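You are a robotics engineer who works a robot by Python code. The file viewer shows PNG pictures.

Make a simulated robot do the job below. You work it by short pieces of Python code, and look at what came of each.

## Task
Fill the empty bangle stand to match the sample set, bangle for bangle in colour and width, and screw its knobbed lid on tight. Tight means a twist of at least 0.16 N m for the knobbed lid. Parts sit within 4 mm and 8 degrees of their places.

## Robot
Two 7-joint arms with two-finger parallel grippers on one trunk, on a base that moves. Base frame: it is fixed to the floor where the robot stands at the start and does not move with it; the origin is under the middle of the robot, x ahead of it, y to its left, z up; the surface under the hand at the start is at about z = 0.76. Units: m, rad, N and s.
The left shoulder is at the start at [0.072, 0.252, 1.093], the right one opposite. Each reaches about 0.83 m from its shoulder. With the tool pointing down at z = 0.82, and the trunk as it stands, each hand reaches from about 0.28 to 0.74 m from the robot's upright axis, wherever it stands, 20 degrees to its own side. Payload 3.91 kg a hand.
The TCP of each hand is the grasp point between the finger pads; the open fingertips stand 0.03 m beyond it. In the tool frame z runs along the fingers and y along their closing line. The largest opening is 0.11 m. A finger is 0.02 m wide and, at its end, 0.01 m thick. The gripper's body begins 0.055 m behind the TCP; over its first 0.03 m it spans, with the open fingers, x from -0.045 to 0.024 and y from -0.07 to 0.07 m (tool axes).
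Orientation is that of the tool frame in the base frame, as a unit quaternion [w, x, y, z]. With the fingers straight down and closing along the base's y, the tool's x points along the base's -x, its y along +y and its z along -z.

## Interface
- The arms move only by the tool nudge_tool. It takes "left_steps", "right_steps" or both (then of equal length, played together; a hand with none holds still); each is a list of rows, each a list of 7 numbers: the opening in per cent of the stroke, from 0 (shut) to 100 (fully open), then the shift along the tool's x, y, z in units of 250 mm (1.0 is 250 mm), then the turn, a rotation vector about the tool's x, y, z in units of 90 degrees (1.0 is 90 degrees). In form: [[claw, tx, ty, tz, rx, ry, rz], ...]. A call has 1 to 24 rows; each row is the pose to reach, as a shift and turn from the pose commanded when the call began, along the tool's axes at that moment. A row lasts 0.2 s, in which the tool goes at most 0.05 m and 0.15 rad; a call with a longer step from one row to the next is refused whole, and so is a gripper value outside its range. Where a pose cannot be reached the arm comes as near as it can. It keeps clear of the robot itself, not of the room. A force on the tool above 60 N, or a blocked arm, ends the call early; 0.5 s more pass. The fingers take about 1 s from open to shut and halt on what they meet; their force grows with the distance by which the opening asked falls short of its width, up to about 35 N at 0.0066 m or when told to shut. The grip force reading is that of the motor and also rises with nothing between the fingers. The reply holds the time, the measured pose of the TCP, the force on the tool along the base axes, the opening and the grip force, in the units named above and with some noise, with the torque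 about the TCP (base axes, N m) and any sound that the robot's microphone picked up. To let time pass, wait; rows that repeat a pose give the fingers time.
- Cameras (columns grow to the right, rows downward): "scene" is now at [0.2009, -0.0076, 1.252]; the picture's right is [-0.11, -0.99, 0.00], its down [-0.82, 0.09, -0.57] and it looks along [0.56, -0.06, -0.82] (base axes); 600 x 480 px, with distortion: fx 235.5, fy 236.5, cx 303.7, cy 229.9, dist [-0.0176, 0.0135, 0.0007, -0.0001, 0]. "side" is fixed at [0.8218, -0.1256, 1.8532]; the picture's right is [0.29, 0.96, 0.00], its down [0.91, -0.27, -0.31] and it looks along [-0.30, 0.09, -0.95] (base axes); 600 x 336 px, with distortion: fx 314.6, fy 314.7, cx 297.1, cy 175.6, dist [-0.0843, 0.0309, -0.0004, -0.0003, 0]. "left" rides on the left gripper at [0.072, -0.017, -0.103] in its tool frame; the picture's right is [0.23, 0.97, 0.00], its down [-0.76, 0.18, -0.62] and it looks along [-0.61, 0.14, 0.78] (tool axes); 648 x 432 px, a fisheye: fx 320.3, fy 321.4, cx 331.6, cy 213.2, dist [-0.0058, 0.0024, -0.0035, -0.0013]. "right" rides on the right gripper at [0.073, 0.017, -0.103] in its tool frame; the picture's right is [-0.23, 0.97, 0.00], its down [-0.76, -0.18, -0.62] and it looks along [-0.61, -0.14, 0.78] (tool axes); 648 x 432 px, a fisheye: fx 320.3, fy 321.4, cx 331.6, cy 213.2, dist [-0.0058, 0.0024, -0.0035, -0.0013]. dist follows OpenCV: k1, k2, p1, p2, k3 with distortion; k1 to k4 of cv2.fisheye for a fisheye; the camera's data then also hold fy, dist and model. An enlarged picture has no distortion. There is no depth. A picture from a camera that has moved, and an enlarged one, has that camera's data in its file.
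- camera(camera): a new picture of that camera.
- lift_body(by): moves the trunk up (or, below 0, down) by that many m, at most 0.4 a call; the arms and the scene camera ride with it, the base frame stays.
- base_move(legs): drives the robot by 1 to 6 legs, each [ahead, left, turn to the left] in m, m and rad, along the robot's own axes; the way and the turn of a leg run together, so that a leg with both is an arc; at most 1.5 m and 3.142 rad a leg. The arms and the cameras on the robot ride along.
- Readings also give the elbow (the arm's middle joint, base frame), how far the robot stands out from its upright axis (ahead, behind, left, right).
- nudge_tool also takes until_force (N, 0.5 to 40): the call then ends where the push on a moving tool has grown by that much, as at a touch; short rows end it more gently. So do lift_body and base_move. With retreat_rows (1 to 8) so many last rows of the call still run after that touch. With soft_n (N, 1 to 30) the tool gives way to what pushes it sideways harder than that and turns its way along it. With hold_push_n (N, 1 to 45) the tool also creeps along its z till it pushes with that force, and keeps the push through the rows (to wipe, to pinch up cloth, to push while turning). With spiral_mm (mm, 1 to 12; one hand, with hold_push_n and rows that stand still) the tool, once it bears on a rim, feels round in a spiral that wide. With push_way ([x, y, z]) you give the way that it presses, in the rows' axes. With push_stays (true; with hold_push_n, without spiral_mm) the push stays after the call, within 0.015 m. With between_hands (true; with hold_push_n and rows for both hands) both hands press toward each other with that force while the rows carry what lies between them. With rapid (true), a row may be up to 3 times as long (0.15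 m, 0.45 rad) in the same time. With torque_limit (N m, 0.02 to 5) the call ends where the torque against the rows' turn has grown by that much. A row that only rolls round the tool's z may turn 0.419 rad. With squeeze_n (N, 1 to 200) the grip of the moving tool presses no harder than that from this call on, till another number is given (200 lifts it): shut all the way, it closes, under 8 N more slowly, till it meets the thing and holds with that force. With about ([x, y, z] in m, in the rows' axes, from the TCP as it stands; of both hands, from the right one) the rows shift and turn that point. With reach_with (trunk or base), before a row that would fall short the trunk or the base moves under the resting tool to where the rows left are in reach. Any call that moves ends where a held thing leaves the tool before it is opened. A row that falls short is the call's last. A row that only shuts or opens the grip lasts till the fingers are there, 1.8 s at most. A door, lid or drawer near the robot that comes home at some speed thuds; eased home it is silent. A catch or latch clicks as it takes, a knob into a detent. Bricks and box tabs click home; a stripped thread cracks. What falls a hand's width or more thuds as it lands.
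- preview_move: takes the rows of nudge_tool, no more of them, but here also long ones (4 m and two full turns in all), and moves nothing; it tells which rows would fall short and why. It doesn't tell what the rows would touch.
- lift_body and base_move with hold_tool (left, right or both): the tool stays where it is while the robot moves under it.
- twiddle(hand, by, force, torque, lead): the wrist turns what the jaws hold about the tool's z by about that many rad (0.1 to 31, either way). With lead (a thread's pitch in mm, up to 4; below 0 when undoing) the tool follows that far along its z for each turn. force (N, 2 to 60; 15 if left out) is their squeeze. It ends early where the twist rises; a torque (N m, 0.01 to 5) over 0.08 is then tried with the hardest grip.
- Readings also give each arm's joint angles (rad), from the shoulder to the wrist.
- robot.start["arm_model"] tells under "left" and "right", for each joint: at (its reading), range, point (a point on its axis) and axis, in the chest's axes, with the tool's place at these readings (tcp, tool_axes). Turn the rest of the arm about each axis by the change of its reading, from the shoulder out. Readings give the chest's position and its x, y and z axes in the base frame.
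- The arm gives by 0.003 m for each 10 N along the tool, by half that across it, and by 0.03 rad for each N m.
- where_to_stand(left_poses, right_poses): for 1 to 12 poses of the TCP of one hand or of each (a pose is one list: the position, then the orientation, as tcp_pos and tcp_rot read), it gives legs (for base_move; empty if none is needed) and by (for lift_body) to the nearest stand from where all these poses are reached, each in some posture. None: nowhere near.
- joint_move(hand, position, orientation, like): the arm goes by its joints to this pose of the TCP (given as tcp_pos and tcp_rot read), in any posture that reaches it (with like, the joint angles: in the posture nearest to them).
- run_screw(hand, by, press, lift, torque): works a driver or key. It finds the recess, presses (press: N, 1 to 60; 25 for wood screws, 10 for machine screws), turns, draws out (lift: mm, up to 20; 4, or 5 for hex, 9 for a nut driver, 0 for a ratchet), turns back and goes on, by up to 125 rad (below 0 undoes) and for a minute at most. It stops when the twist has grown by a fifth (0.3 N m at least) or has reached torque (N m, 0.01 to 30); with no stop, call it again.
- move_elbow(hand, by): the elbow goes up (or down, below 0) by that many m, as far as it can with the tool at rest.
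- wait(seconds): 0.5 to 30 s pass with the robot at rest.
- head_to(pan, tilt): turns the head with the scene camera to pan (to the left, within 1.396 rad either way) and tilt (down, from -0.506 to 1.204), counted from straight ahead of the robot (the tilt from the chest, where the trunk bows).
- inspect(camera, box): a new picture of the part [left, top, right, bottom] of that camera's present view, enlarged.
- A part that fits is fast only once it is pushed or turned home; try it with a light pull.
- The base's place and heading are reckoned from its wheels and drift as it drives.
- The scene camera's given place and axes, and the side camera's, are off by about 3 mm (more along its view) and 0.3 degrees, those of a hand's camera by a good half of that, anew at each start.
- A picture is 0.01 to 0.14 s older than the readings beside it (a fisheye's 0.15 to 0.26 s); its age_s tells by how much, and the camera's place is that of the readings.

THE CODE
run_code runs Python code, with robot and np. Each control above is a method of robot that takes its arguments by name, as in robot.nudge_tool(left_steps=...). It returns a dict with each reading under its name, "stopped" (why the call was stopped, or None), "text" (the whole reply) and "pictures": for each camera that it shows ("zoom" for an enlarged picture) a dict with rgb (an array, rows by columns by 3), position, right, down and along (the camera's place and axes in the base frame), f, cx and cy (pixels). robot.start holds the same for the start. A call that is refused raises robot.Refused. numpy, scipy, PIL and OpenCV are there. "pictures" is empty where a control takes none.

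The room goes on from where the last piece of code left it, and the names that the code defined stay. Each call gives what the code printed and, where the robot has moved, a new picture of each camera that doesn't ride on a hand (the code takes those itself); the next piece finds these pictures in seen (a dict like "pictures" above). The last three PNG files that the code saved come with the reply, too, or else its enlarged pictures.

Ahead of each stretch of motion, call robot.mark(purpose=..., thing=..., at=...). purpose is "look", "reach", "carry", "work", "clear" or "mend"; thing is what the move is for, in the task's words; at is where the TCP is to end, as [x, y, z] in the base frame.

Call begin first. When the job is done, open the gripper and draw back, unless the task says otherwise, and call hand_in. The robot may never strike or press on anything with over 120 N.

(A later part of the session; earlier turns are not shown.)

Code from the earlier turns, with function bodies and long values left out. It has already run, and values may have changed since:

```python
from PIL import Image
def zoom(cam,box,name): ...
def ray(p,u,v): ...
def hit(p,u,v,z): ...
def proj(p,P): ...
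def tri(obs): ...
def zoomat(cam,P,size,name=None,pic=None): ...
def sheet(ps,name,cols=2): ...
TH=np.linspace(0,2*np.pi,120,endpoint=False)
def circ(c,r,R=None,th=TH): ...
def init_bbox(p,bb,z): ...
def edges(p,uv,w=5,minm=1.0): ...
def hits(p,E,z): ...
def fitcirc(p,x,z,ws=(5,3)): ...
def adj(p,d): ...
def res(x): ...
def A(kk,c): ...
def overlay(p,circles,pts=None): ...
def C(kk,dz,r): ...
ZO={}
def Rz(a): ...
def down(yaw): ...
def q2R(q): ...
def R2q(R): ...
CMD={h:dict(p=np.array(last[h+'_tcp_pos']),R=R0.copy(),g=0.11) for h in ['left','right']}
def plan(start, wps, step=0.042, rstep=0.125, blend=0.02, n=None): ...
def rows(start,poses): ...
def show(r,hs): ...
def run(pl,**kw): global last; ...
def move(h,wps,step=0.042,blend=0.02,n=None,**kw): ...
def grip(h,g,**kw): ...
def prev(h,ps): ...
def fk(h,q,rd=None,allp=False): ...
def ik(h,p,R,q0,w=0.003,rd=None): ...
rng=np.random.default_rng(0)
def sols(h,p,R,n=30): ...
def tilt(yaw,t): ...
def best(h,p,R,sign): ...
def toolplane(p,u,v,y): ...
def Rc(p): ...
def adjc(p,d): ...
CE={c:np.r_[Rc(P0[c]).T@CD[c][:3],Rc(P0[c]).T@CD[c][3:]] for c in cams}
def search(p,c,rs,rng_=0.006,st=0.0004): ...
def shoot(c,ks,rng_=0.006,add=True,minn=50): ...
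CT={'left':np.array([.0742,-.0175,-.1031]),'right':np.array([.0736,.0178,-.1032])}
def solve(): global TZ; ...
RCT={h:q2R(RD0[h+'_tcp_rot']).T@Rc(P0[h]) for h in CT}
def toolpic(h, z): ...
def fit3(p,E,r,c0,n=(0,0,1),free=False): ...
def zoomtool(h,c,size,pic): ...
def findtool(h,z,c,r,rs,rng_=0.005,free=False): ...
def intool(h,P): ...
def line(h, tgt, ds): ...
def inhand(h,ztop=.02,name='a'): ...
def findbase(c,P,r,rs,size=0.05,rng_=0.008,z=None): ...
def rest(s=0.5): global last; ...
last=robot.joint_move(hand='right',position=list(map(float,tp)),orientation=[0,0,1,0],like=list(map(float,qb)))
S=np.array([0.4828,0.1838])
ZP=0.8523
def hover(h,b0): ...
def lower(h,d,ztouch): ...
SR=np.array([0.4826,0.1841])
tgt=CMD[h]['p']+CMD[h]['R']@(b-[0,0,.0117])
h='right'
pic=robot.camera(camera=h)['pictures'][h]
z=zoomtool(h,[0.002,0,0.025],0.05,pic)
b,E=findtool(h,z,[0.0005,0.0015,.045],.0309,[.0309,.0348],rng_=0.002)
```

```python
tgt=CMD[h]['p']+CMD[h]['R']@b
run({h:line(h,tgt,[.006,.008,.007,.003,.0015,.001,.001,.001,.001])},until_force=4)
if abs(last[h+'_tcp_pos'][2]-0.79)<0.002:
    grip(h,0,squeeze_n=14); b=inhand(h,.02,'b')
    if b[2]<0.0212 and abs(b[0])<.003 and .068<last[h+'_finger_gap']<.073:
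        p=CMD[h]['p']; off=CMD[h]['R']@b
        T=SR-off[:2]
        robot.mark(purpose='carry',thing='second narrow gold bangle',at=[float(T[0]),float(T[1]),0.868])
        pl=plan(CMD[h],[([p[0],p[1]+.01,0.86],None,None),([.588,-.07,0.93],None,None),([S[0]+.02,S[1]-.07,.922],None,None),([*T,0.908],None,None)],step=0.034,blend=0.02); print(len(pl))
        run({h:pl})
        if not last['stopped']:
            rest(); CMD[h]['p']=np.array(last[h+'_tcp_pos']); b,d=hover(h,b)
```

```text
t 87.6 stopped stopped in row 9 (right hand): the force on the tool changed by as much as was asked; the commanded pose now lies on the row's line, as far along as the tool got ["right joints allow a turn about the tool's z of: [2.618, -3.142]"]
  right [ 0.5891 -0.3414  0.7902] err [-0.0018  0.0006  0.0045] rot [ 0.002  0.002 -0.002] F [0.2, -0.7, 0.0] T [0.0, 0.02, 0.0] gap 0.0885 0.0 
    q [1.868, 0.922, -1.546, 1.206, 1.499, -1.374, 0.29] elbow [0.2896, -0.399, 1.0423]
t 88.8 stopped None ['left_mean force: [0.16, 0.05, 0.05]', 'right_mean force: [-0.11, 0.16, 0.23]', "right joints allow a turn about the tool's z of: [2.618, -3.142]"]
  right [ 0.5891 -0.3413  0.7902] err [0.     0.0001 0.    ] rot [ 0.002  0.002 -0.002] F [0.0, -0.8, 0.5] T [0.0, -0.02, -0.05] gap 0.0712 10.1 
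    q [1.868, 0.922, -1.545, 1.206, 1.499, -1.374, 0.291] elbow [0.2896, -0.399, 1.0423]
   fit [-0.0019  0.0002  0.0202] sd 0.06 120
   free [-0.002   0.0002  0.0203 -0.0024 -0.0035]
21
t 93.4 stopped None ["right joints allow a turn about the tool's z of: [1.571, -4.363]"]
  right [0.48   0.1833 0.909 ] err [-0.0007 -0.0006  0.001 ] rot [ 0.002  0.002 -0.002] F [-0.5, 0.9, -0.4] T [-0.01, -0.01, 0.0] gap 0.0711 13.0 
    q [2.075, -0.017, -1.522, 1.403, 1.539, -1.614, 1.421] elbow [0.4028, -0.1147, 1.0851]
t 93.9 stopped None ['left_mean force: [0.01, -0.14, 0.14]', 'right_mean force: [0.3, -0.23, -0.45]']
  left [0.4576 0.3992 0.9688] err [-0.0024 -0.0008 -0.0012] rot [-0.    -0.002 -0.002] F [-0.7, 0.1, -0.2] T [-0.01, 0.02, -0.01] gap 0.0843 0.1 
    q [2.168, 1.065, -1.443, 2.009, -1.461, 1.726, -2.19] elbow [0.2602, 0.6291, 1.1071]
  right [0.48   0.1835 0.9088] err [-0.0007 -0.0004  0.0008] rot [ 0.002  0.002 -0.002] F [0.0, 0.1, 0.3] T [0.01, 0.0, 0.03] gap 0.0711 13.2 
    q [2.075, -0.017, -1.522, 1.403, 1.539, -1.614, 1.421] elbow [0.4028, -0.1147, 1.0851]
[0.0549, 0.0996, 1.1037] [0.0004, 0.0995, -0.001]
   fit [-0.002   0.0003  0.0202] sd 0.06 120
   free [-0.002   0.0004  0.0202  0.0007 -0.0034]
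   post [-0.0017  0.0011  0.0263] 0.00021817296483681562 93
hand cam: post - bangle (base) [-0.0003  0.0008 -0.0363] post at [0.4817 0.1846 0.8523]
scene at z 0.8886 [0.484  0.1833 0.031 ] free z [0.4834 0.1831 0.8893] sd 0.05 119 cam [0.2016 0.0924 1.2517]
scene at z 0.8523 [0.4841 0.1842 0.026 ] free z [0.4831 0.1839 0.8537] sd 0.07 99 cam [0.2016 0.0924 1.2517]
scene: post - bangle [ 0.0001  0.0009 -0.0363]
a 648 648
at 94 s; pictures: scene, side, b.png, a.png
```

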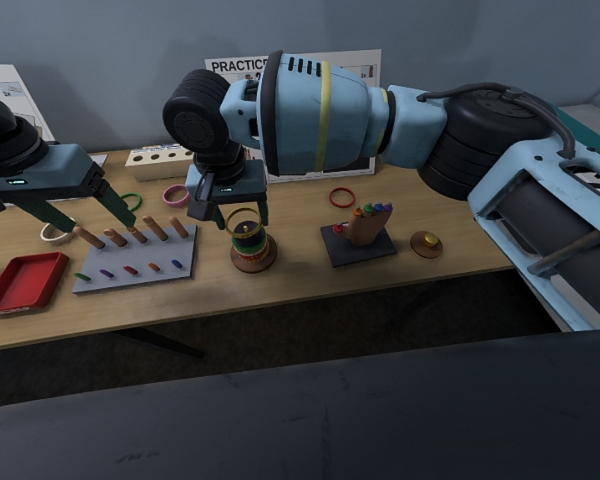

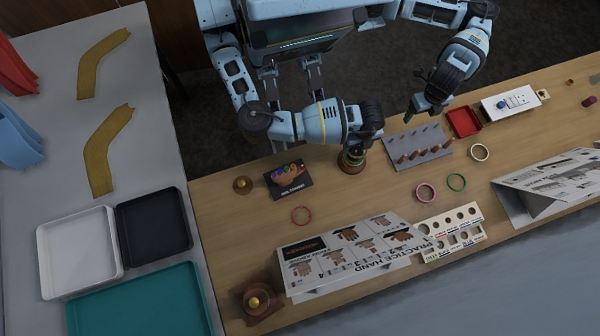

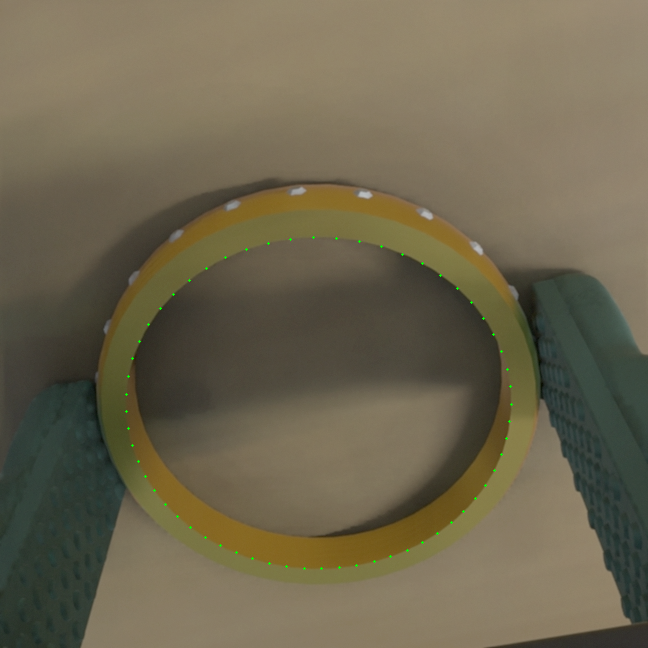

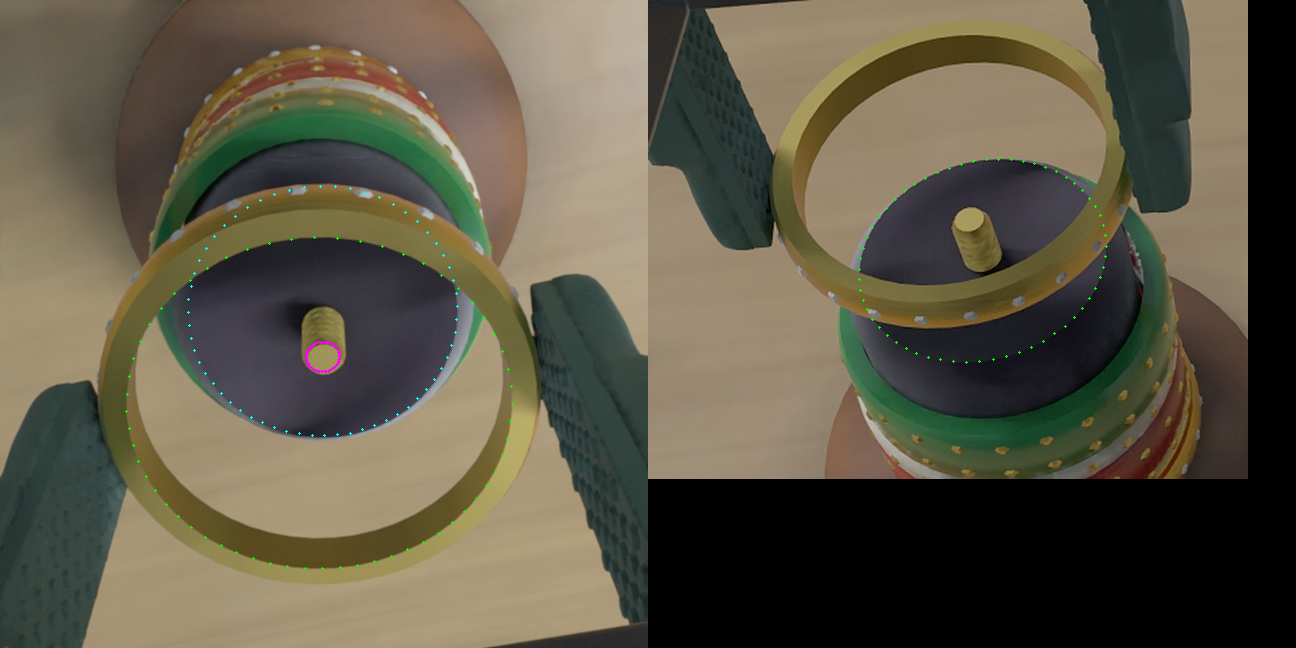

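```python
h='right'
if lower(h,[0,.0006],0.8672):
    g=np.array([0.4583,-0.2240])
    robot.mark(purpose='clear',thing='second narrow gold bangle',at=[float(CMD[h]['p'][0]),float(CMD[h]['p'][1]),0.94])
    grip(h,0.084); p=CMD[h]['p']
    robot.mark(purpose='reach',thing='knobbed lid',at=[g[0],g[1],0.80])
    pl=plan(CMD[h],[([p[0],p[1],0.94],None,None),([p[0]-.005,0.06,0.975],down(20),None),([g[0]+.003,-0.17,0.975],down(75),0.06),([g[0],g[1],0.925],down(90),0.055),([g[0],g[1],0.845],None,None)],blend=0.016); print(len(pl))
    r=robot.preview_move(right_steps=rows(CMD[h],pl)); print(r['text'])
    if 'every row' in r['text']:
        run({h:pl}); rest()
pic=robot.camera(camera=h)['pictures'][h]; z=zoomtool(h,[0.0,0,0.06],0.06,pic); Image.fromarray(z['rgb']).save('a.png')
zs=zoomat('scene',[*S,0.81],0.08,'b')
```

```text
t 97.5 stopped stopped in row 12 (right hand): the force on the tool changed by as much as was asked; the commanded pose now lies on the row's line, as far along as the tool got ["right joints allow a turn about the tool's z of: [1.571, -4.363]"]
  right [0.481  0.1848 0.866 ] err [0.001  0.0007 0.0028] rot [ 0.002  0.002 -0.002] F [-0.6, 0.4, 0.2] T [0.04, 0.01, 0.03] gap 0.0711 13.3 
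    q [2.004, -0.024, -1.562, 1.386, 1.477, -1.562, 1.414] elbow [0.4054, -0.1101, 1.0614]
t 98.0 stopped None ['left_mean force: [-0.2, -0.31, 0.09]', 'right_mean force: [-0.2, 0.08, 0.15]', "right joints allow a turn about the tool's z of: [1.571, -4.363]"]
  right [0.481  0.1848 0.8659] err [ 0.      0.     -0.0001] rot [ 0.002  0.002 -0.002] F [-0.7, -0.1, 0.6] T [0.01, 0.01, -0.01] gap 0.0843 0.1 
    q [2.004, -0.024, -1.564, 1.386, 1.477, -1.562, 1.414] elbow [0.4054, -0.1101, 1.0614]
19
every row is in reach
t 102.2 stopped None ["right joints allow a turn about the tool's z of: [3.665, -2.269]"]
  right [ 0.4591 -0.2251  0.8435] err [ 0.0008 -0.0011 -0.0015] rot [0.0028 0.0028 0.    ] F [0.0, -0.9, -0.3] T [-0.04, 0.01, -0.02] gap 0.0551 0.1 
    q [1.831, 1.124, -1.435, 1.995, 1.429, -1.522, -0.702] elbow [0.2392, -0.4415, 1.0521]
t 102.7 stopped None ['left_mean force: [-0.04, -0.44, -0.08]', 'right_mean force: [0.18, -0.04, 0.03]']
  left [0.4589 0.3995 0.9702] err [-0.0011 -0.0005  0.0002] rot [-0.    -0.002 -0.002] F [1.4, -0.5, 0.0] T [0.0, 0.0, 0.01] gap 0.0843 0.0 
    q [2.164, 1.065, -1.445, 2.009, -1.463, 1.724, -2.19] elbow [0.2603, 0.6293, 1.1126]
  right [ 0.4589 -0.2252  0.8434] err [ 0.0006 -0.0012 -0.0016] rot [ 0.0042  0.0042 -0.0028] F [-0.2, 0.1, 0.6] T [-0.04, 0.0, -0.02] gap 0.0551 0.1 
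    q [1.831, 1.124, -1.433, 1.995, 1.429, -1.522, -0.702] elbow [0.2373, -0.4411, 1.0512]
[0.0547, 0.0996, 1.1046] [0.0004, 0.0994, -0.001]
at 103 s; pictures: scene, side, a.png, b.png
```

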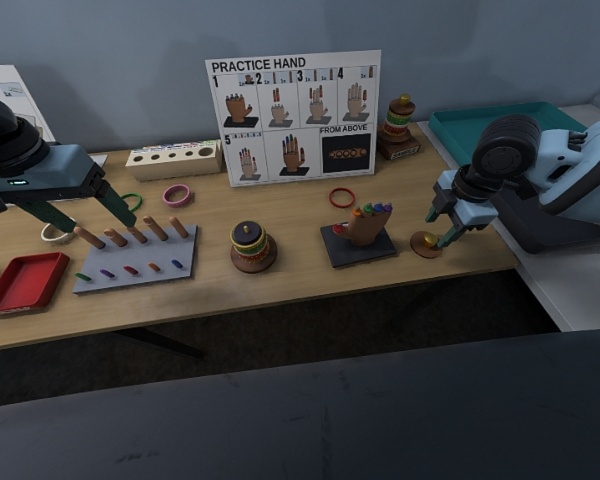

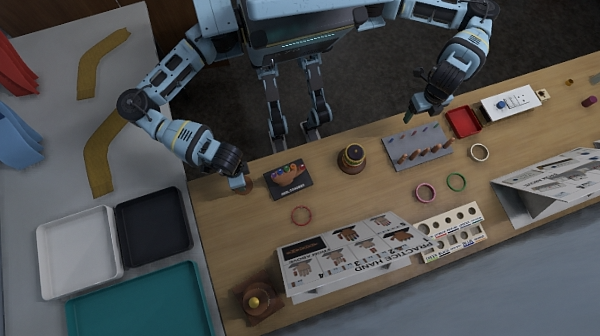

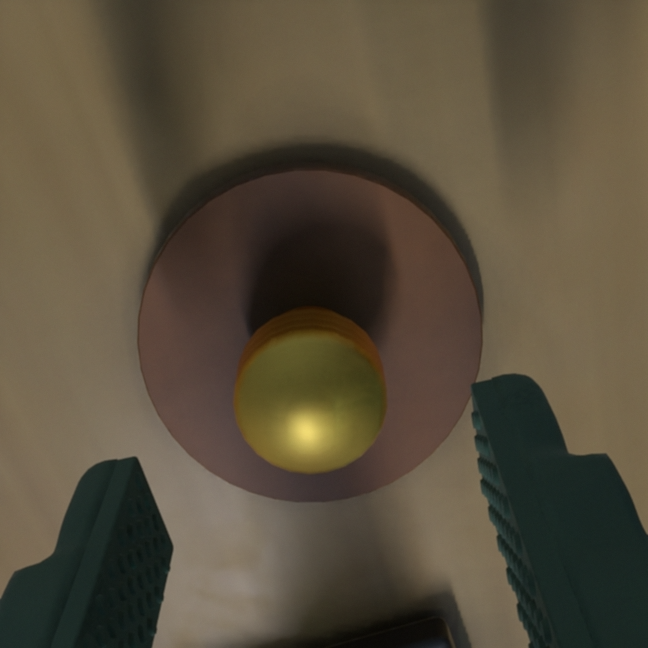

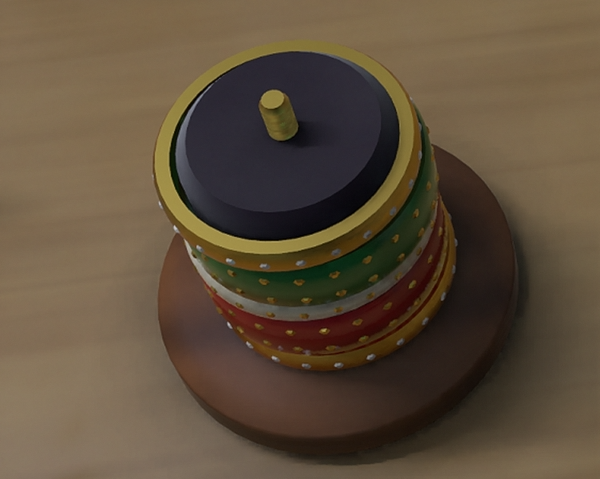

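```python
CMD[h]['p']=np.array(last[h+'_tcp_pos'])
L,E=findtool(h,z,[0,0,.0775],.0369,[.0369],rng_=0.004)
i1=overlay(toolpic(h,z),[(L,.0369),(L-[0,0,.023],.015),(L-[0,0,.012],.015)])
SS=np.array([.4841,.1842])
ps=adjc(zs,CE['scene']); 
x,E,s,n=fitcirc(ps,[*SS,.0535],0.7765,ws=(6,3)); print('foot',x,s,n)
i2=overlay(ps,[([*SS,.7765],x[2]),([*SS,.761],x[2]),([*SS,.8465],.0309)])
sheet([i1,i2],'a')
def holdpose(yaw,t,back,up):
    R=tilt(yaw,t); corner=np.array([.4830,.1838,0.7770+up])-back*Rz(yaw)[:,0]
    return corner-R@[-0.01,0,0.03],R
qa=np.array(last['left_joint angles'])
for yaw in [-35,-42]:
    for back,up in [(0.02,0),(0.075,0.06)]:
        p,R=holdpose(yaw,62,back,up)
        for q0 in [[1.8,.9,-2.0,2.27,-0.3,-.75,1.6],[2.15,.75,-2.43,2.27,2.67,.8,-1.15],[1.2,.8,-1.3,2.2,-2.8,.7,-1.9]]:
            qq,e=ik('left',p,R,np.array(q0),w=0.001); print(yaw,back,np.round(p,3),np.round(qq,2),round(e,4),fk('left',qq,allp=True)[2][3])
```

```text
fit [ 0.0007 -0.0002  0.078 ] sd 0.14 117
foot [0.4827 0.1836 0.0534] 0.00014128472188001484 82
a 648 648
-35 0.02 [0.441 0.213 0.782] [ 1.71  0.88 -2.    2.27 -0.35 -0.88  1.64] 0.0 [0.2821 0.5915 0.995 ]
-35 0.02 [0.441 0.213 0.782] [ 2.05  0.71 -2.41  2.27  2.71  1.01 -1.15] 0.0 [0.3361 0.5529 1.0585]
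-35 0.02 [0.441 0.213 0.782] [ 0.44  0.5  -0.49  2.27 -2.86  0.84 -3.  ] 0.0 [0.0721 0.4985 0.7944]
-35 0.075 [0.396 0.245 0.842] [ 1.94  1.03 -2.19  2.51 -0.33 -0.93  1.66] 0.0074 [0.2578 0.6253 1.0482]
-35 0.075 [0.396 0.245 0.842] [ 2.25  0.85 -2.56  2.51  2.7   1.03 -1.18] 0.0075 [0.3059 0.5898 1.1052]
-35 0.075 [0.396 0.245 0.842] [ 0.43  0.75 -0.48  2.51 -2.86  0.9  -2.76] 0.0075 [0.0737 0.5694 0.8411]
-42 0.02 [0.445 0.218 0.782] [ 1.75  0.93 -2.02  2.24 -0.36 -0.68  1.62] 0.0 [0.2738 0.6033 1.008 ]
-42 0.02 [0.445 0.218 0.782] [ 2.09  0.76 -2.43  2.24  2.61  0.82 -1.13] 0.0 [0.3256 0.5674 1.0691]
-42 0.02 [0.445 0.218 0.782] [ 0.74  0.83 -0.83  2.24 -2.86  0.65 -2.66] 0.0 [0.1423 0.5825 0.8635]
-42 0.075 [0.404 0.255 0.842] [ 1.89  1.16 -2.07  2.48 -0.25 -0.67  1.49] 0.0 [0.2209 0.647  1.0479]
-42 0.075 [0.404 0.255 0.842] [ 2.3   0.98 -2.56  2.48  2.65  0.78 -1.24] 0.0 [0.2723 0.6184 1.1106]
-42 0.075 [0.404 0.255 0.842] [ 0.74  1.09 -0.8   2.48 -2.86  0.68 -2.47] 0.0 [0.1287 0.6365 0.9295]
at 103 s; pictures: a.png
```

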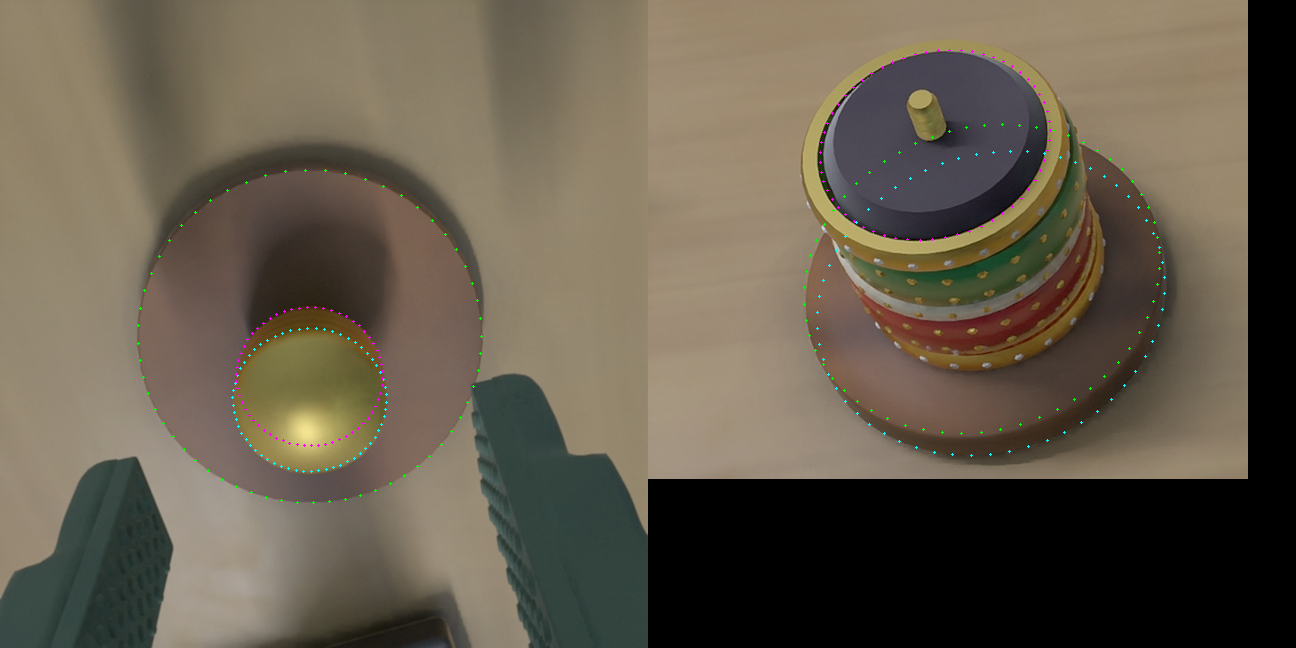

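```python
def holdpose(yaw,t,back,up):
    R=tilt(yaw,t); corner=np.array([.4830,.1838,0.7762+up])-back*Rz(yaw)[:,0]
    return corner-R@[0.01,0,0.03],R
CMD['left']['p']=np.array(last['left_tcp_pos'])
for yaw in [-45,-55,-62]:
  for t in [50]:
    a=holdpose(yaw,t,0.085,0.075); bb=holdpose(yaw,t,0.024,0.012); c_=holdpose(yaw,t,0.024,-0.004)
    pl=plan(CMD['left'],[(*a,0.086),(*bb,None),(*c_,None)],blend=0.012)
    r=robot.preview_move(left_steps=rows(CMD['left'],pl)); print(yaw,t,len(pl),r['text'])
    q=qa
    for x in pl: q,e=ik('left',x['p'],x['R'],q)
    print('  ',np.round(q,2),e,fk('left',q,allp=True)[2][[3,5]],'cam',c_[0]+c_[1]@CT['left'],'tcp',c_[0])
ims=[zoomat('scene',CMD['left']['p']+[0,0,.1],0.13)['rgb'],zoomat('scene',CMD['right']['p']+[0,0,.1],0.13)['rgb'],zoomat('side',CMD['left']['p']+[0,0,.1],0.13)['rgb'],zoomat('side',CMD['right']['p']+[0,0,.1],0.13)['rgb']]
sheet([np.clip((i/255.)**0.6*255,0,255).astype(np.uint8) for i in ims],'a')
```

```text
-45 50 14 left hand would fall short: row 10 (row 10: joint 4 at its end (1 is at the shoulder); short by 0.01 m and 0.052 rad; another posture of the arm reaches the last pose; with reach_with the robot looks for a place from which the rows are in reach)
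   [ 1.55  0.94 -1.58  2.25 -2.75  0.75 -2.26] 2.5876380738676408e-06 [[0.2586 0.6039 0.9802]
 [0.3514 0.3154 0.9213]] cam [0.3524 0.2897 0.8086] tcp [0.4543 0.2125 0.7991]
-55 50 15 every row is in reach
   [ 1.56  0.98 -1.55  2.18 -2.45  0.58 -2.63] 2.608918718385102e-06 [[0.2529 0.6114 0.9878]
 [0.3762 0.3363 0.9213]] cam [0.3727 0.3107 0.8086] tcp [0.4597 0.217  0.7991]
-62 50 16 every row is in reach
   [ 1.79  0.98 -1.79  2.11 -2.25  0.41 -2.8 ] 4.046903610048809e-06 [[0.2707 0.6109 1.0246]
 [0.3956 0.3481 0.9213]] cam [0.389  0.3232 0.8086] tcp [0.464  0.2196 0.7991]
a 600 479
at 103 s; pictures: scene, side, a.png
```

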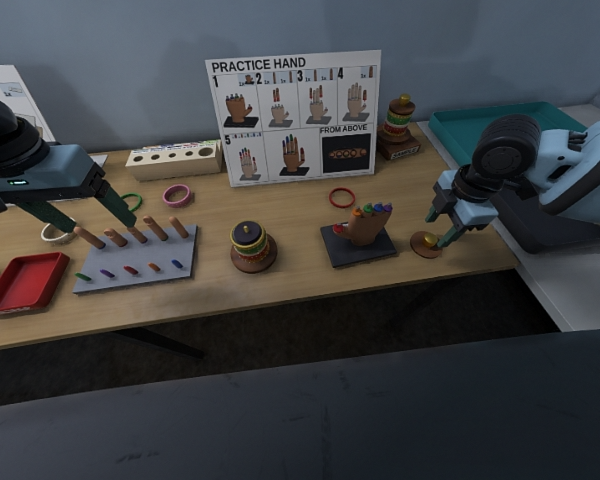

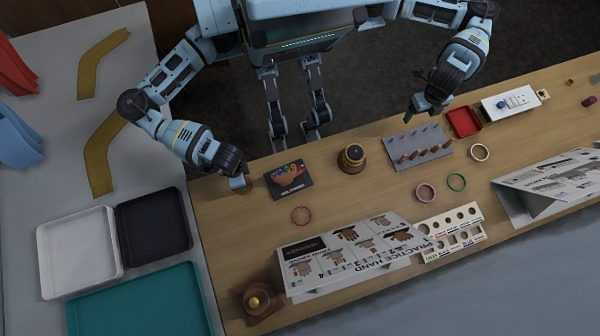

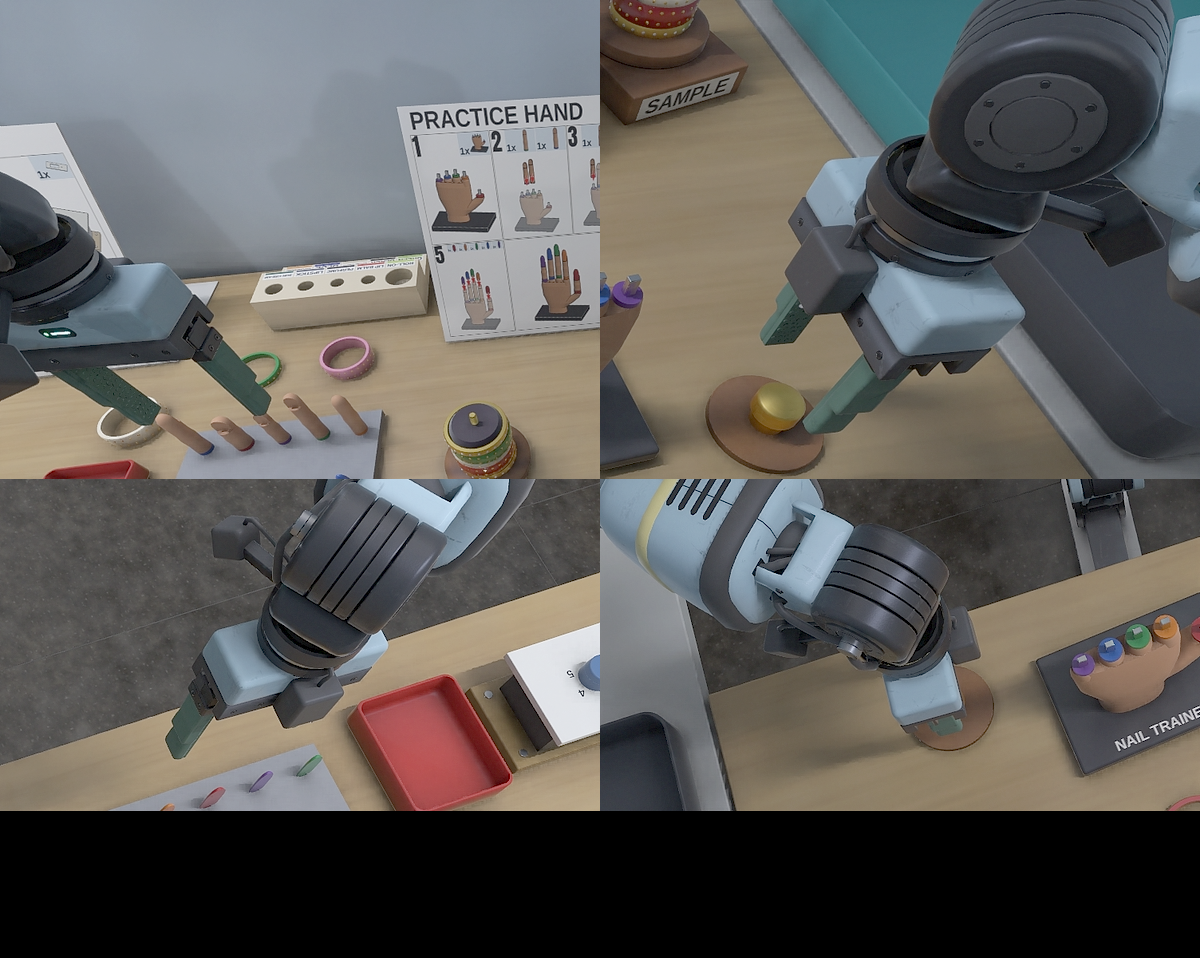

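```python
h='right'
tgt=CMD[h]['p']+CMD[h]['R']@(L-[0,0,.0345])
robot.mark(purpose='reach',thing='knobbed lid',at=list(map(float,tgt)))
move(h,[(tgt,None,0.048)],step=0.02)
def lidhand(L0,name='a'):
    pic=robot.camera(camera='right')['pictures']['right']; z=zoomtool('right',[0.0,0,0.035],0.06,pic)
    L,E=findtool('right',z,L0,.0369,[.0369],rng_=0.003); print('  free',fit3(toolpic('right',z),E,.0369,L,free=True))
    Image.fromarray(overlay(toolpic('right',z),[(L,.0369),(L-[0,0,.023],.015),(L-[0,0,.012],.015)])).save(name+'.png'); return L,z
if abs(last[h+'_ft_force'][2])<5 and not last['stopped']:
    grip(h,0,squeeze_n=30); L,z=lidhand([0,0,.0345])
```

```text
t 103.8 stopped None ["right joints allow a turn about the tool's z of: [3.665, -2.269]"]
  right [ 0.458  -0.2253  0.8019] err [-0.0011  0.0006  0.002 ] rot [ 0.0042  0.0042 -0.0028] F [-0.2, 0.1, 0.4] T [-0.01, -0.03, 0.01] gap 0.0488 0.0 
    q [1.751, 1.11, -1.463, 1.962, 1.356, -1.442, -0.709] elbow [0.2408, -0.4359, 1.0389]
t 104.9 stopped None ['left_mean force: [-0.07, -0.34, -0.04]', 'right_mean force: [-0.21, 0.05, 0.09]', "right joints allow a turn about the tool's z of: [3.665, -2.269]"]
  right [ 0.4591 -0.2254  0.8013] err [-0.      0.0005  0.0014] rot [ 0.0042  0.0042 -0.0028] F [-0.8, -0.1, 0.4] T [0.03, -0.04, 0.02] gap 0.0284 28.4 
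    q [1.751, 1.11, -1.463, 1.962, 1.354, -1.442, -0.71] elbow [0.2408, -0.4359, 1.0389]
   fit [-0.0004  0.0002  0.0352] sd 0.18 88
  free [-0.0003  0.0002  0.0348  0.0095  0.0004]
at 105 s; pictures: scene, side, a.png
```

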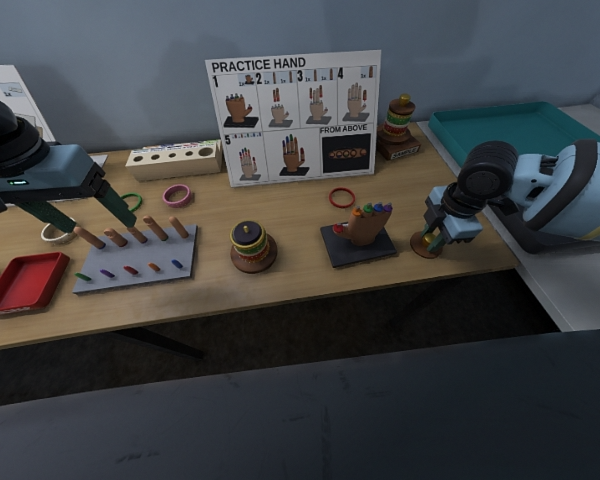

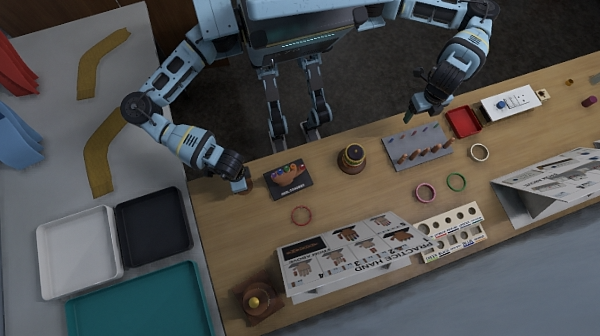

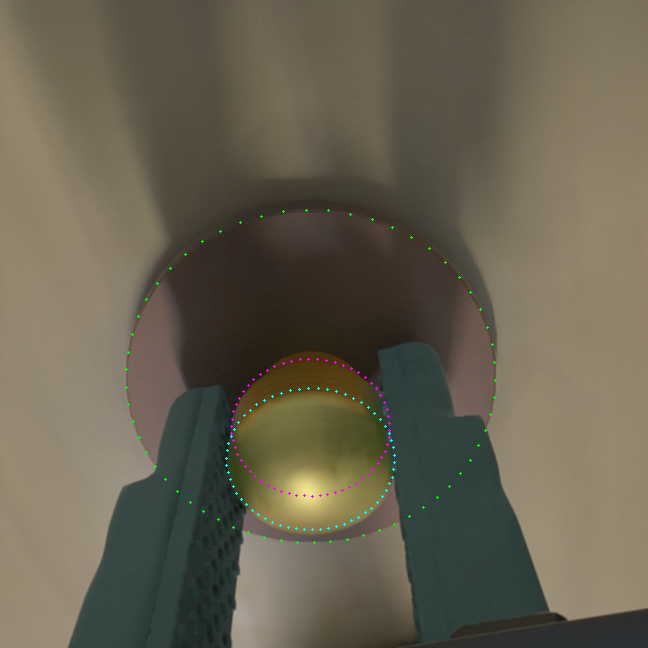

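```python
CMD[h]['p']=np.array(last[h+'_tcp_pos']); p=CMD[h]['p']; T=SR-(down(222)@L)[:2]
pl=plan(CMD[h],[([p[0],p[1],0.90],down(112),None),([p[0]+.003,-0.17,0.98],down(134),None),([T[0]-.005,0.02,0.982],down(180),None),([T[0],T[1]-.015,0.935],down(218),None),([*T,0.914],down(222),None)],step=0.038,rstep=0.135,blend=0.016); print(len(pl))
r=robot.preview_move(right_steps=rows(CMD[h],pl)); print(r['text'])
if 'every row' in r['text']:
    robot.mark(purpose='carry',thing='knobbed lid',at=[float(T[0]),float(T[1]),0.90])
    run({h:pl}); rest(); CMD[h]['p']=np.array(last[h+'_tcp_pos'])
    L,z=lidhand(L)
    zs1=zoomat('scene',[*S,0.835],0.075,'b'); zl1=zoomat('left',[*S,0.85],0.06,'c')
```

```text
20
every row is in reach
t 109.3 stopped None ["right joints allow a turn about the tool's z of: [5.585, -0.524]"]
  right [0.4827 0.1852 0.9149] err [-0.      0.0007  0.0009] rot [0.0068 0.0047 0.0016] F [-0.8, -0.1, -1.0] T [0.03, -0.02, 0.02] gap 0.0284 27.6 
    q [2.028, -0.024, -1.459, 1.391, 1.489, -1.665, -2.468] elbow [0.4041, -0.1133, 1.0758]
t 109.8 stopped None ['left_mean force: [0.05, 0.26, 0.09]', 'right_mean force: [0.32, -0.55, -0.65]']
  left [0.459  0.3996 0.9703] err [0.0001 0.0001 0.0001] rot [-0.    -0.002 -0.002] F [-0.1, -0.2, 0.4] T [0.01, 0.02, 0.01] gap 0.0843 0.1 
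    q [2.161, 1.065, -1.447, 2.009, -1.464, 1.721, -2.19] elbow [0.2588, 0.6267, 1.1106]
  right [0.4827 0.1853 0.9149] err [-0.      0.0008  0.0009] rot [ 0.0068  0.0047 -0.001 ] F [0.6, 0.1, 0.4] T [-0.01, -0.01, -0.01] gap 0.0284 27.5 
    q [2.028, -0.024, -1.457, 1.389, 1.489, -1.665, -2.466] elbow [0.4041, -0.1133, 1.0758]
[0.0535, 0.0993, 1.1043] [0.0004, 0.0994, -0.001]
   fit [-0.      0.0003  0.0348] sd 0.11 89
  free [-0.      0.0003  0.0347  0.0031 -0.0012]
at 110 s; pictures: scene, side, a.png, b.png, c.png
```

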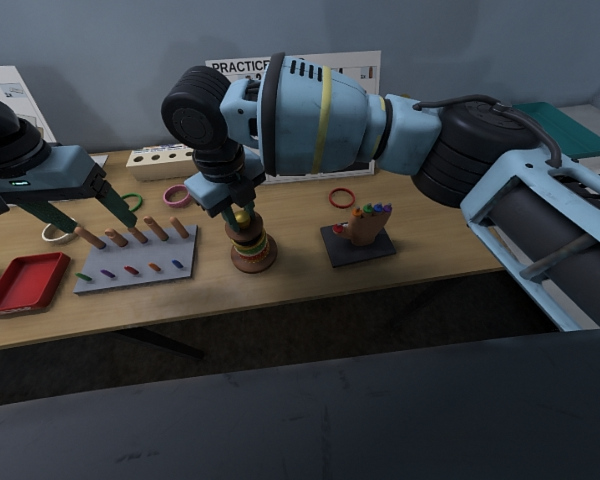

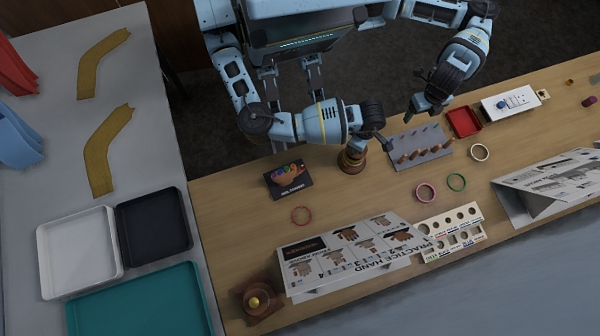

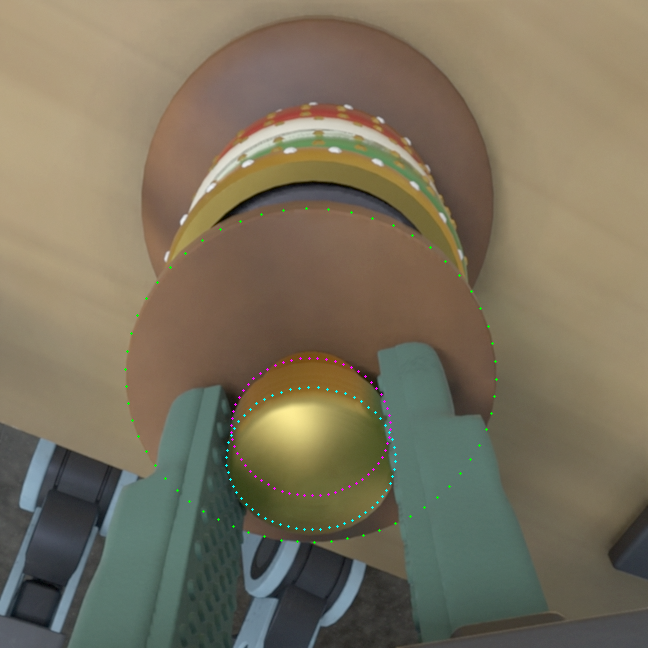

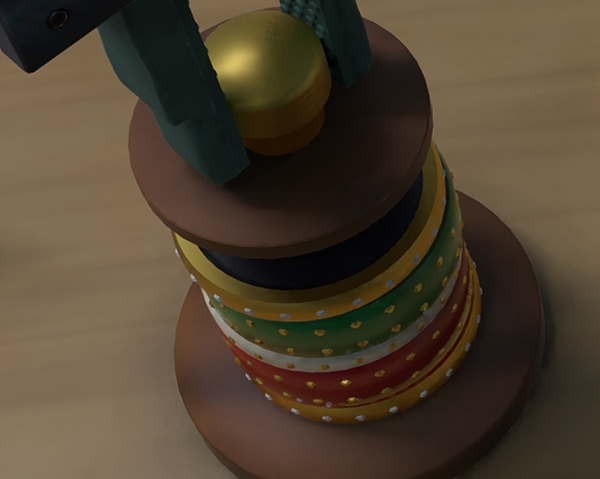

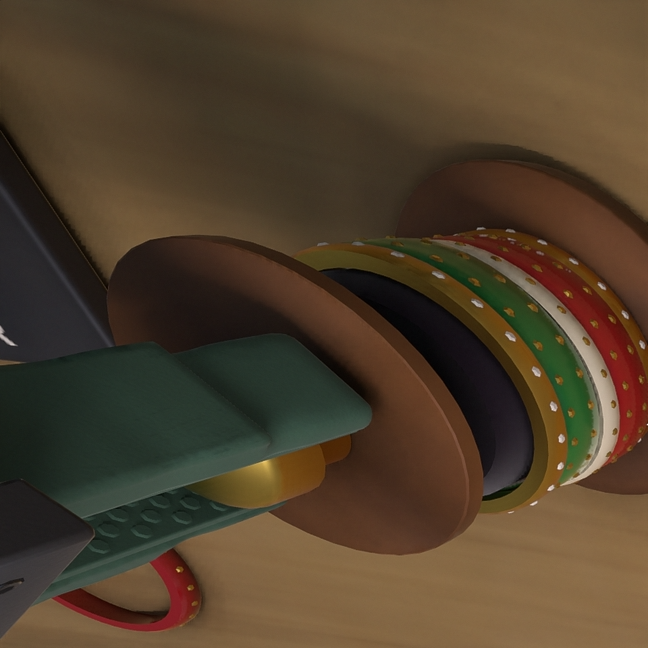

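```python
from scipy.spatial import cKDTree
def box(x,y,z,n=0.006):
    a=[np.linspace(*v,max(2,int((v[1]-v[0])/n)+1)) for v in (x,y,z)]; return np.stack(np.meshgrid(*a),-1).reshape(-1,3)
def cyl(c,r,z0,z1): return np.vstack([circ([c[0],c[1],zz],rr,th=TH[::3]) for zz in np.linspace(z0,z1,max(2,int((z1-z0)/.005))) for rr in [r,r/2]])
def hand(h,gap):
    s=-1 if h=='left' else 1
    sph=rng.normal(size=(400,3)); sph/=np.linalg.norm(sph,axis=1)[:,None]
    cam=box((-.022,.022),(-.022,.022),(-.03,.0))@RCT[h].T+CT[h]
    return {'fing':np.vstack([box((-.01,.01),(gap/2,gap/2+.015),(-.055,.03)),box((-.01,.01),(-gap/2-.015,-gap/2),(-.055,.03))]),'body':np.vstack([box((-.026,.026),(-.07,.07),(-.11,-.055)),box((-.05,-.024),(-.022,.022),(-.105,-.055))]),'cam':cam,'wrist':np.vstack([cyl((0,0),.043,-.16,-.11),sph*.06+[0,0,-.19]])}
HL=hand('left',.086); HR=np.vstack(list(hand('right',.029).values()))
nail=tri([(ZO['board','scene'],380,310),(ZO['board','side'],208,103),(ZO['board','left'],305,207)])[0]; print('nail',nail)
OB={'rhand':HR@CMD['right']['R'].T+CMD['right']['p'],'stack':np.vstack([cyl(SR,.038,.777,.847),cyl(SR,.037,.85,.88)]),'board':np.vstack([box((.432,.57),(.319,.56),(.77,.778)),box((nail[0]-.008,nail[0]+.008),(nail[1]-.008,.55),(.78,nail[2]+.01)),box((.527,.551),(.335,.55),(.78,.86))])}
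TR={k:cKDTree(v) for k,v in OB.items()}
CMD['left']['p']=np.array(last['left_tcp_pos']); CMD['left']['R']=q2R(last['left_tcp_rot'])
a=holdpose(-55,50,0.09,0.065); bb=holdpose(-55,50,0.045,0.02)
plL=plan(CMD['left'],[(*a,0.086),(*bb,None)],blend=0.012)
fin=holdpose(-55,50,0.02,0)
for x in plL+[dict(p=fin[0],R=fin[1])]:
    W={k:v@x['R'].T+x['p'] for k,v in HL.items()}; al=np.vstack(list(W.values()))
    print({k:round(float(t.query(al)[0].min()),3) for k,t in TR.items()},'cam z',round(W['cam'][:,2].min(),3))
t=cKDTree(al); print('sweep',min(t.query(HR@down(y).T+[*SR,.892])[0].min() for y in range(0,360,10)))
print(robot.preview_move(left_steps=rows(CMD['left'],plL+[dict(p=fin[0],R=fin[1],g=.086)]))['text'])
a1,a2,i1=findbase('scene',np.array([*SS,.9149-.035]),.0369,[.0369],z=zs1,rng_=.004)
b1,b2,i2=findbase('scene',np.array([.4827,.1836,.7765]),.0534,[.0534],z=zs1,rng_=.001)
c1,c2,i3=findbase('left',np.array([*SS,.9149-.035]),.0369,[.0369],z=zl1,rng_=.004)
d1,d2,i4=findbase('right',np.array([*SR,.7765]),.0534,[.0534],z=z,rng_=.003)
sheet([i1,i2,overlay(adjc(zl1,CE['left']),[(c2,.0369),([c2[0],c2[1],ZP],.026)]),i4],'a')
```

```text
nail [0.4556 0.3462 0.8064]
{'rhand': 0.072, 'stack': 0.13, 'board': 0.095} cam z 1.054
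{'rhand': 0.063, 'stack': 0.119, 'board': 0.087} cam z 1.041
{'rhand': 0.052, 'stack': 0.105, 'board': 0.077} cam z 1.022
{'rhand': 0.044, 'stack': 0.092, 'board': 0.068} cam z 1.003
{'rhand': 0.043, 'stack': 0.08, 'board': 0.06} cam z 0.983
{'rhand': 0.047, 'stack': 0.07, 'board': 0.053} cam z 0.963
{'rhand': 0.051, 'stack': 0.062, 'board': 0.047} cam z 0.943
{'rhand': 0.046, 'stack': 0.056, 'board': 0.043} cam z 0.922
{'rhand': 0.045, 'stack': 0.054, 'board': 0.041} cam z 0.902
{'rhand': 0.047, 'stack': 0.051, 'board': 0.043} cam z 0.881
{'rhand': 0.05, 'stack': 0.05, 'board': 0.049} cam z 0.861
{'rhand': 0.051, 'stack': 0.032, 'board': 0.046} cam z 0.831
{'rhand': 0.046, 'stack': 0.02, 'board': 0.031} cam z 0.814
{'rhand': 0.04, 'stack': 0.015, 'board': 0.028} cam z 0.807
{'rhand': 0.017, 'stack': 0.006, 'board': 0.029} cam z 0.787
sweep 0.015252425011643863
every row is in reach
scene at z 0.8799 [0.4818 0.1843 0.0369] free z [0.4819 0.1843 0.8798] sd 0.19 94 cam [0.2008 0.0924 1.2544]
scene at z 0.7765 [0.4826 0.1836 0.0534] free z [0.4826 0.1837 0.7764] sd 0.15 63 cam [0.2008 0.0924 1.2544]
left at z 0.8799 [0.4814 0.1836 0.0366] free z [0.4822 0.182  0.8782] sd 0.15 95 cam [0.3857 0.3802 1.0735]
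right at z 0.7765 [0.4839 0.1868 0.0531] free z [0.4835 0.1866 0.7749] sd 0.11 70 cam [0.5476 0.2215 1.0175]
a 648 648
at 110 s; pictures: scene, side, a.png
```

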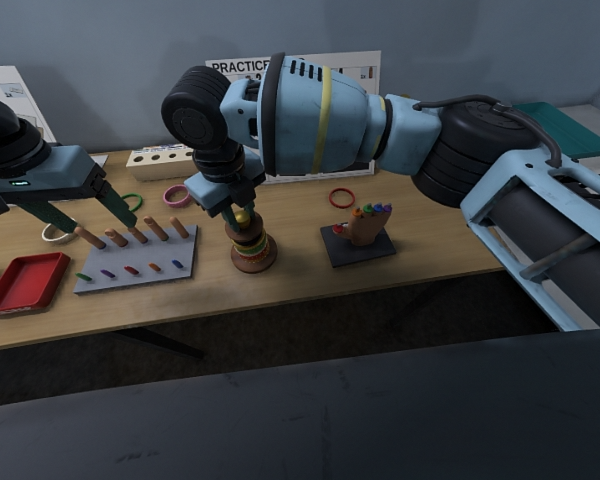

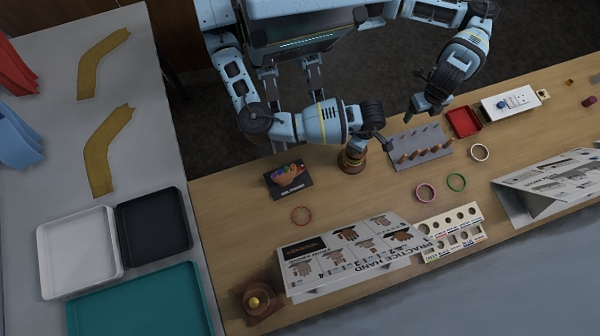

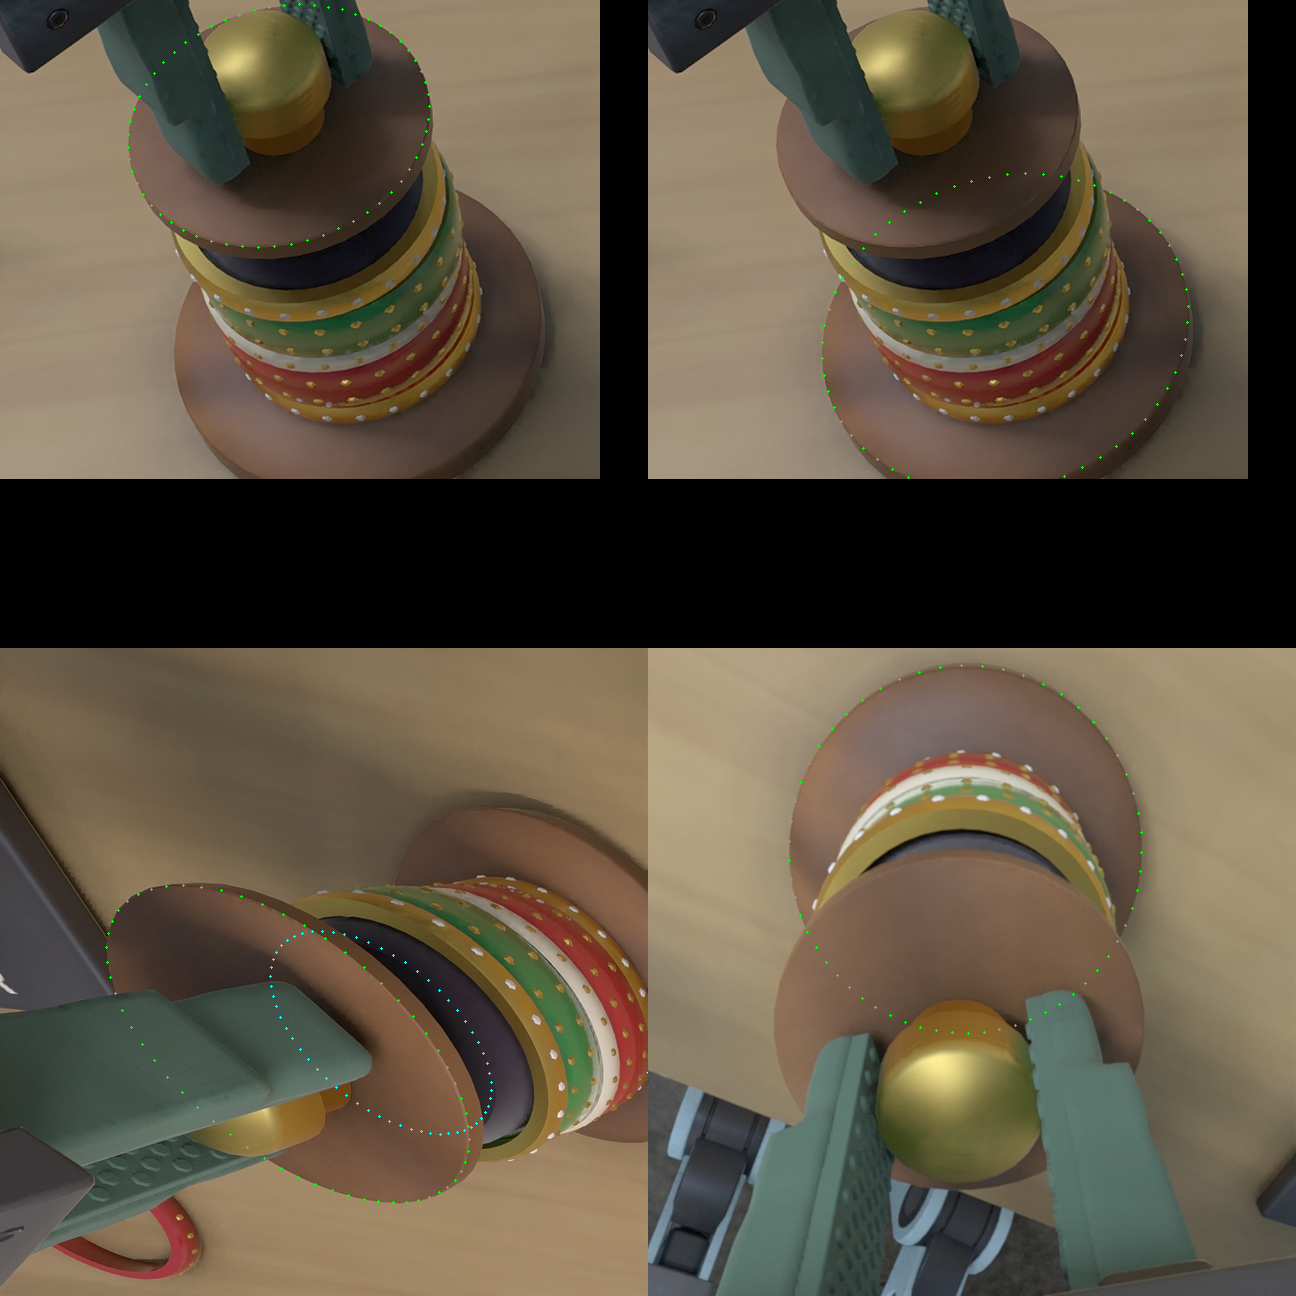

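```python
a=holdpose(-55,52,0.09,0.065); bb=holdpose(-55,52,0.045,0.018); fin=holdpose(-55,52,0.021,0)
plL=plan(CMD['left'],[(*a,0.086),(*bb,None)],blend=0.012)
r=robot.preview_move(left_steps=rows(CMD['left'],plL+[dict(p=fin[0]-[0,0,.005],R=fin[1],g=.086)])); print(r['text'])
if 'every row' in r['text']:
    robot.mark(purpose='reach',thing='bangle stand',at=list(map(float,fin[0])))
    run({'left':plL}); rest()
    pic=robot.camera(camera='left')['pictures']['left']
    zl=zoom('left',[170,20,500,300],'c')
    zs2=zoomat('scene',[.46,.22,0.82],0.12); zr=zoomat('right',[*SR,0.78],0.085)
    sheet([overlay(adjc(zl,CE['left']),[([*SR,.7765],.0534),([*SR,.782],.036)]),zs2['rgb'],zr['rgb'],pic['rgb']],'c')
```

```text
every row is in reach
t 113.1 stopped None ["left joints allow a turn about the tool's z of: [0.873, -6.283]"]
  left [0.4446 0.2344 0.8196] err [-0.0026 -0.0006 -0.0009] rot [-0.0031  0.0041  0.0023] F [-0.5, -0.5, 0.6] T [0.02, 0.01, 0.01] gap 0.0843 0.0 
    q [1.585, 1.077, -1.555, 2.262, -2.447, 0.543, -2.62] elbow [0.2311, 0.6336, 1.003]
t 113.6 stopped None ['left_mean force: [-0.24, 0.27, 0.16]', 'right_mean force: [0.06, -0.19, -0.88]']
  left [0.4443 0.2343 0.8198] err [-0.0029 -0.0007 -0.0007] rot [-0.0023  0.0037  0.0007] F [0.7, 0.0, -1.0] T [-0.01, -0.01, 0.0] gap 0.0843 0.2 
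    q [1.585, 1.077, -1.553, 2.262, -2.447, 0.545, -2.618] elbow [0.2311, 0.6336, 1.003]
  right [0.4827 0.1852 0.915 ] err [ 0.     -0.0001  0.0001] rot [ 0.0068  0.0047 -0.001 ] F [0.2, -0.4, -1.0] T [-0.02, 0.02, 0.01] gap 0.0284 28.1 
    q [2.033, -0.024, -1.456, 1.391, 1.491, -1.669, -2.464] elbow [0.4039, -0.1138, 1.0735]
[0.0554, 0.0992, 1.103] [0.0004, 0.0994, -0.001]
c 648 648
at 114 s; pictures: scene, side, c.png
```

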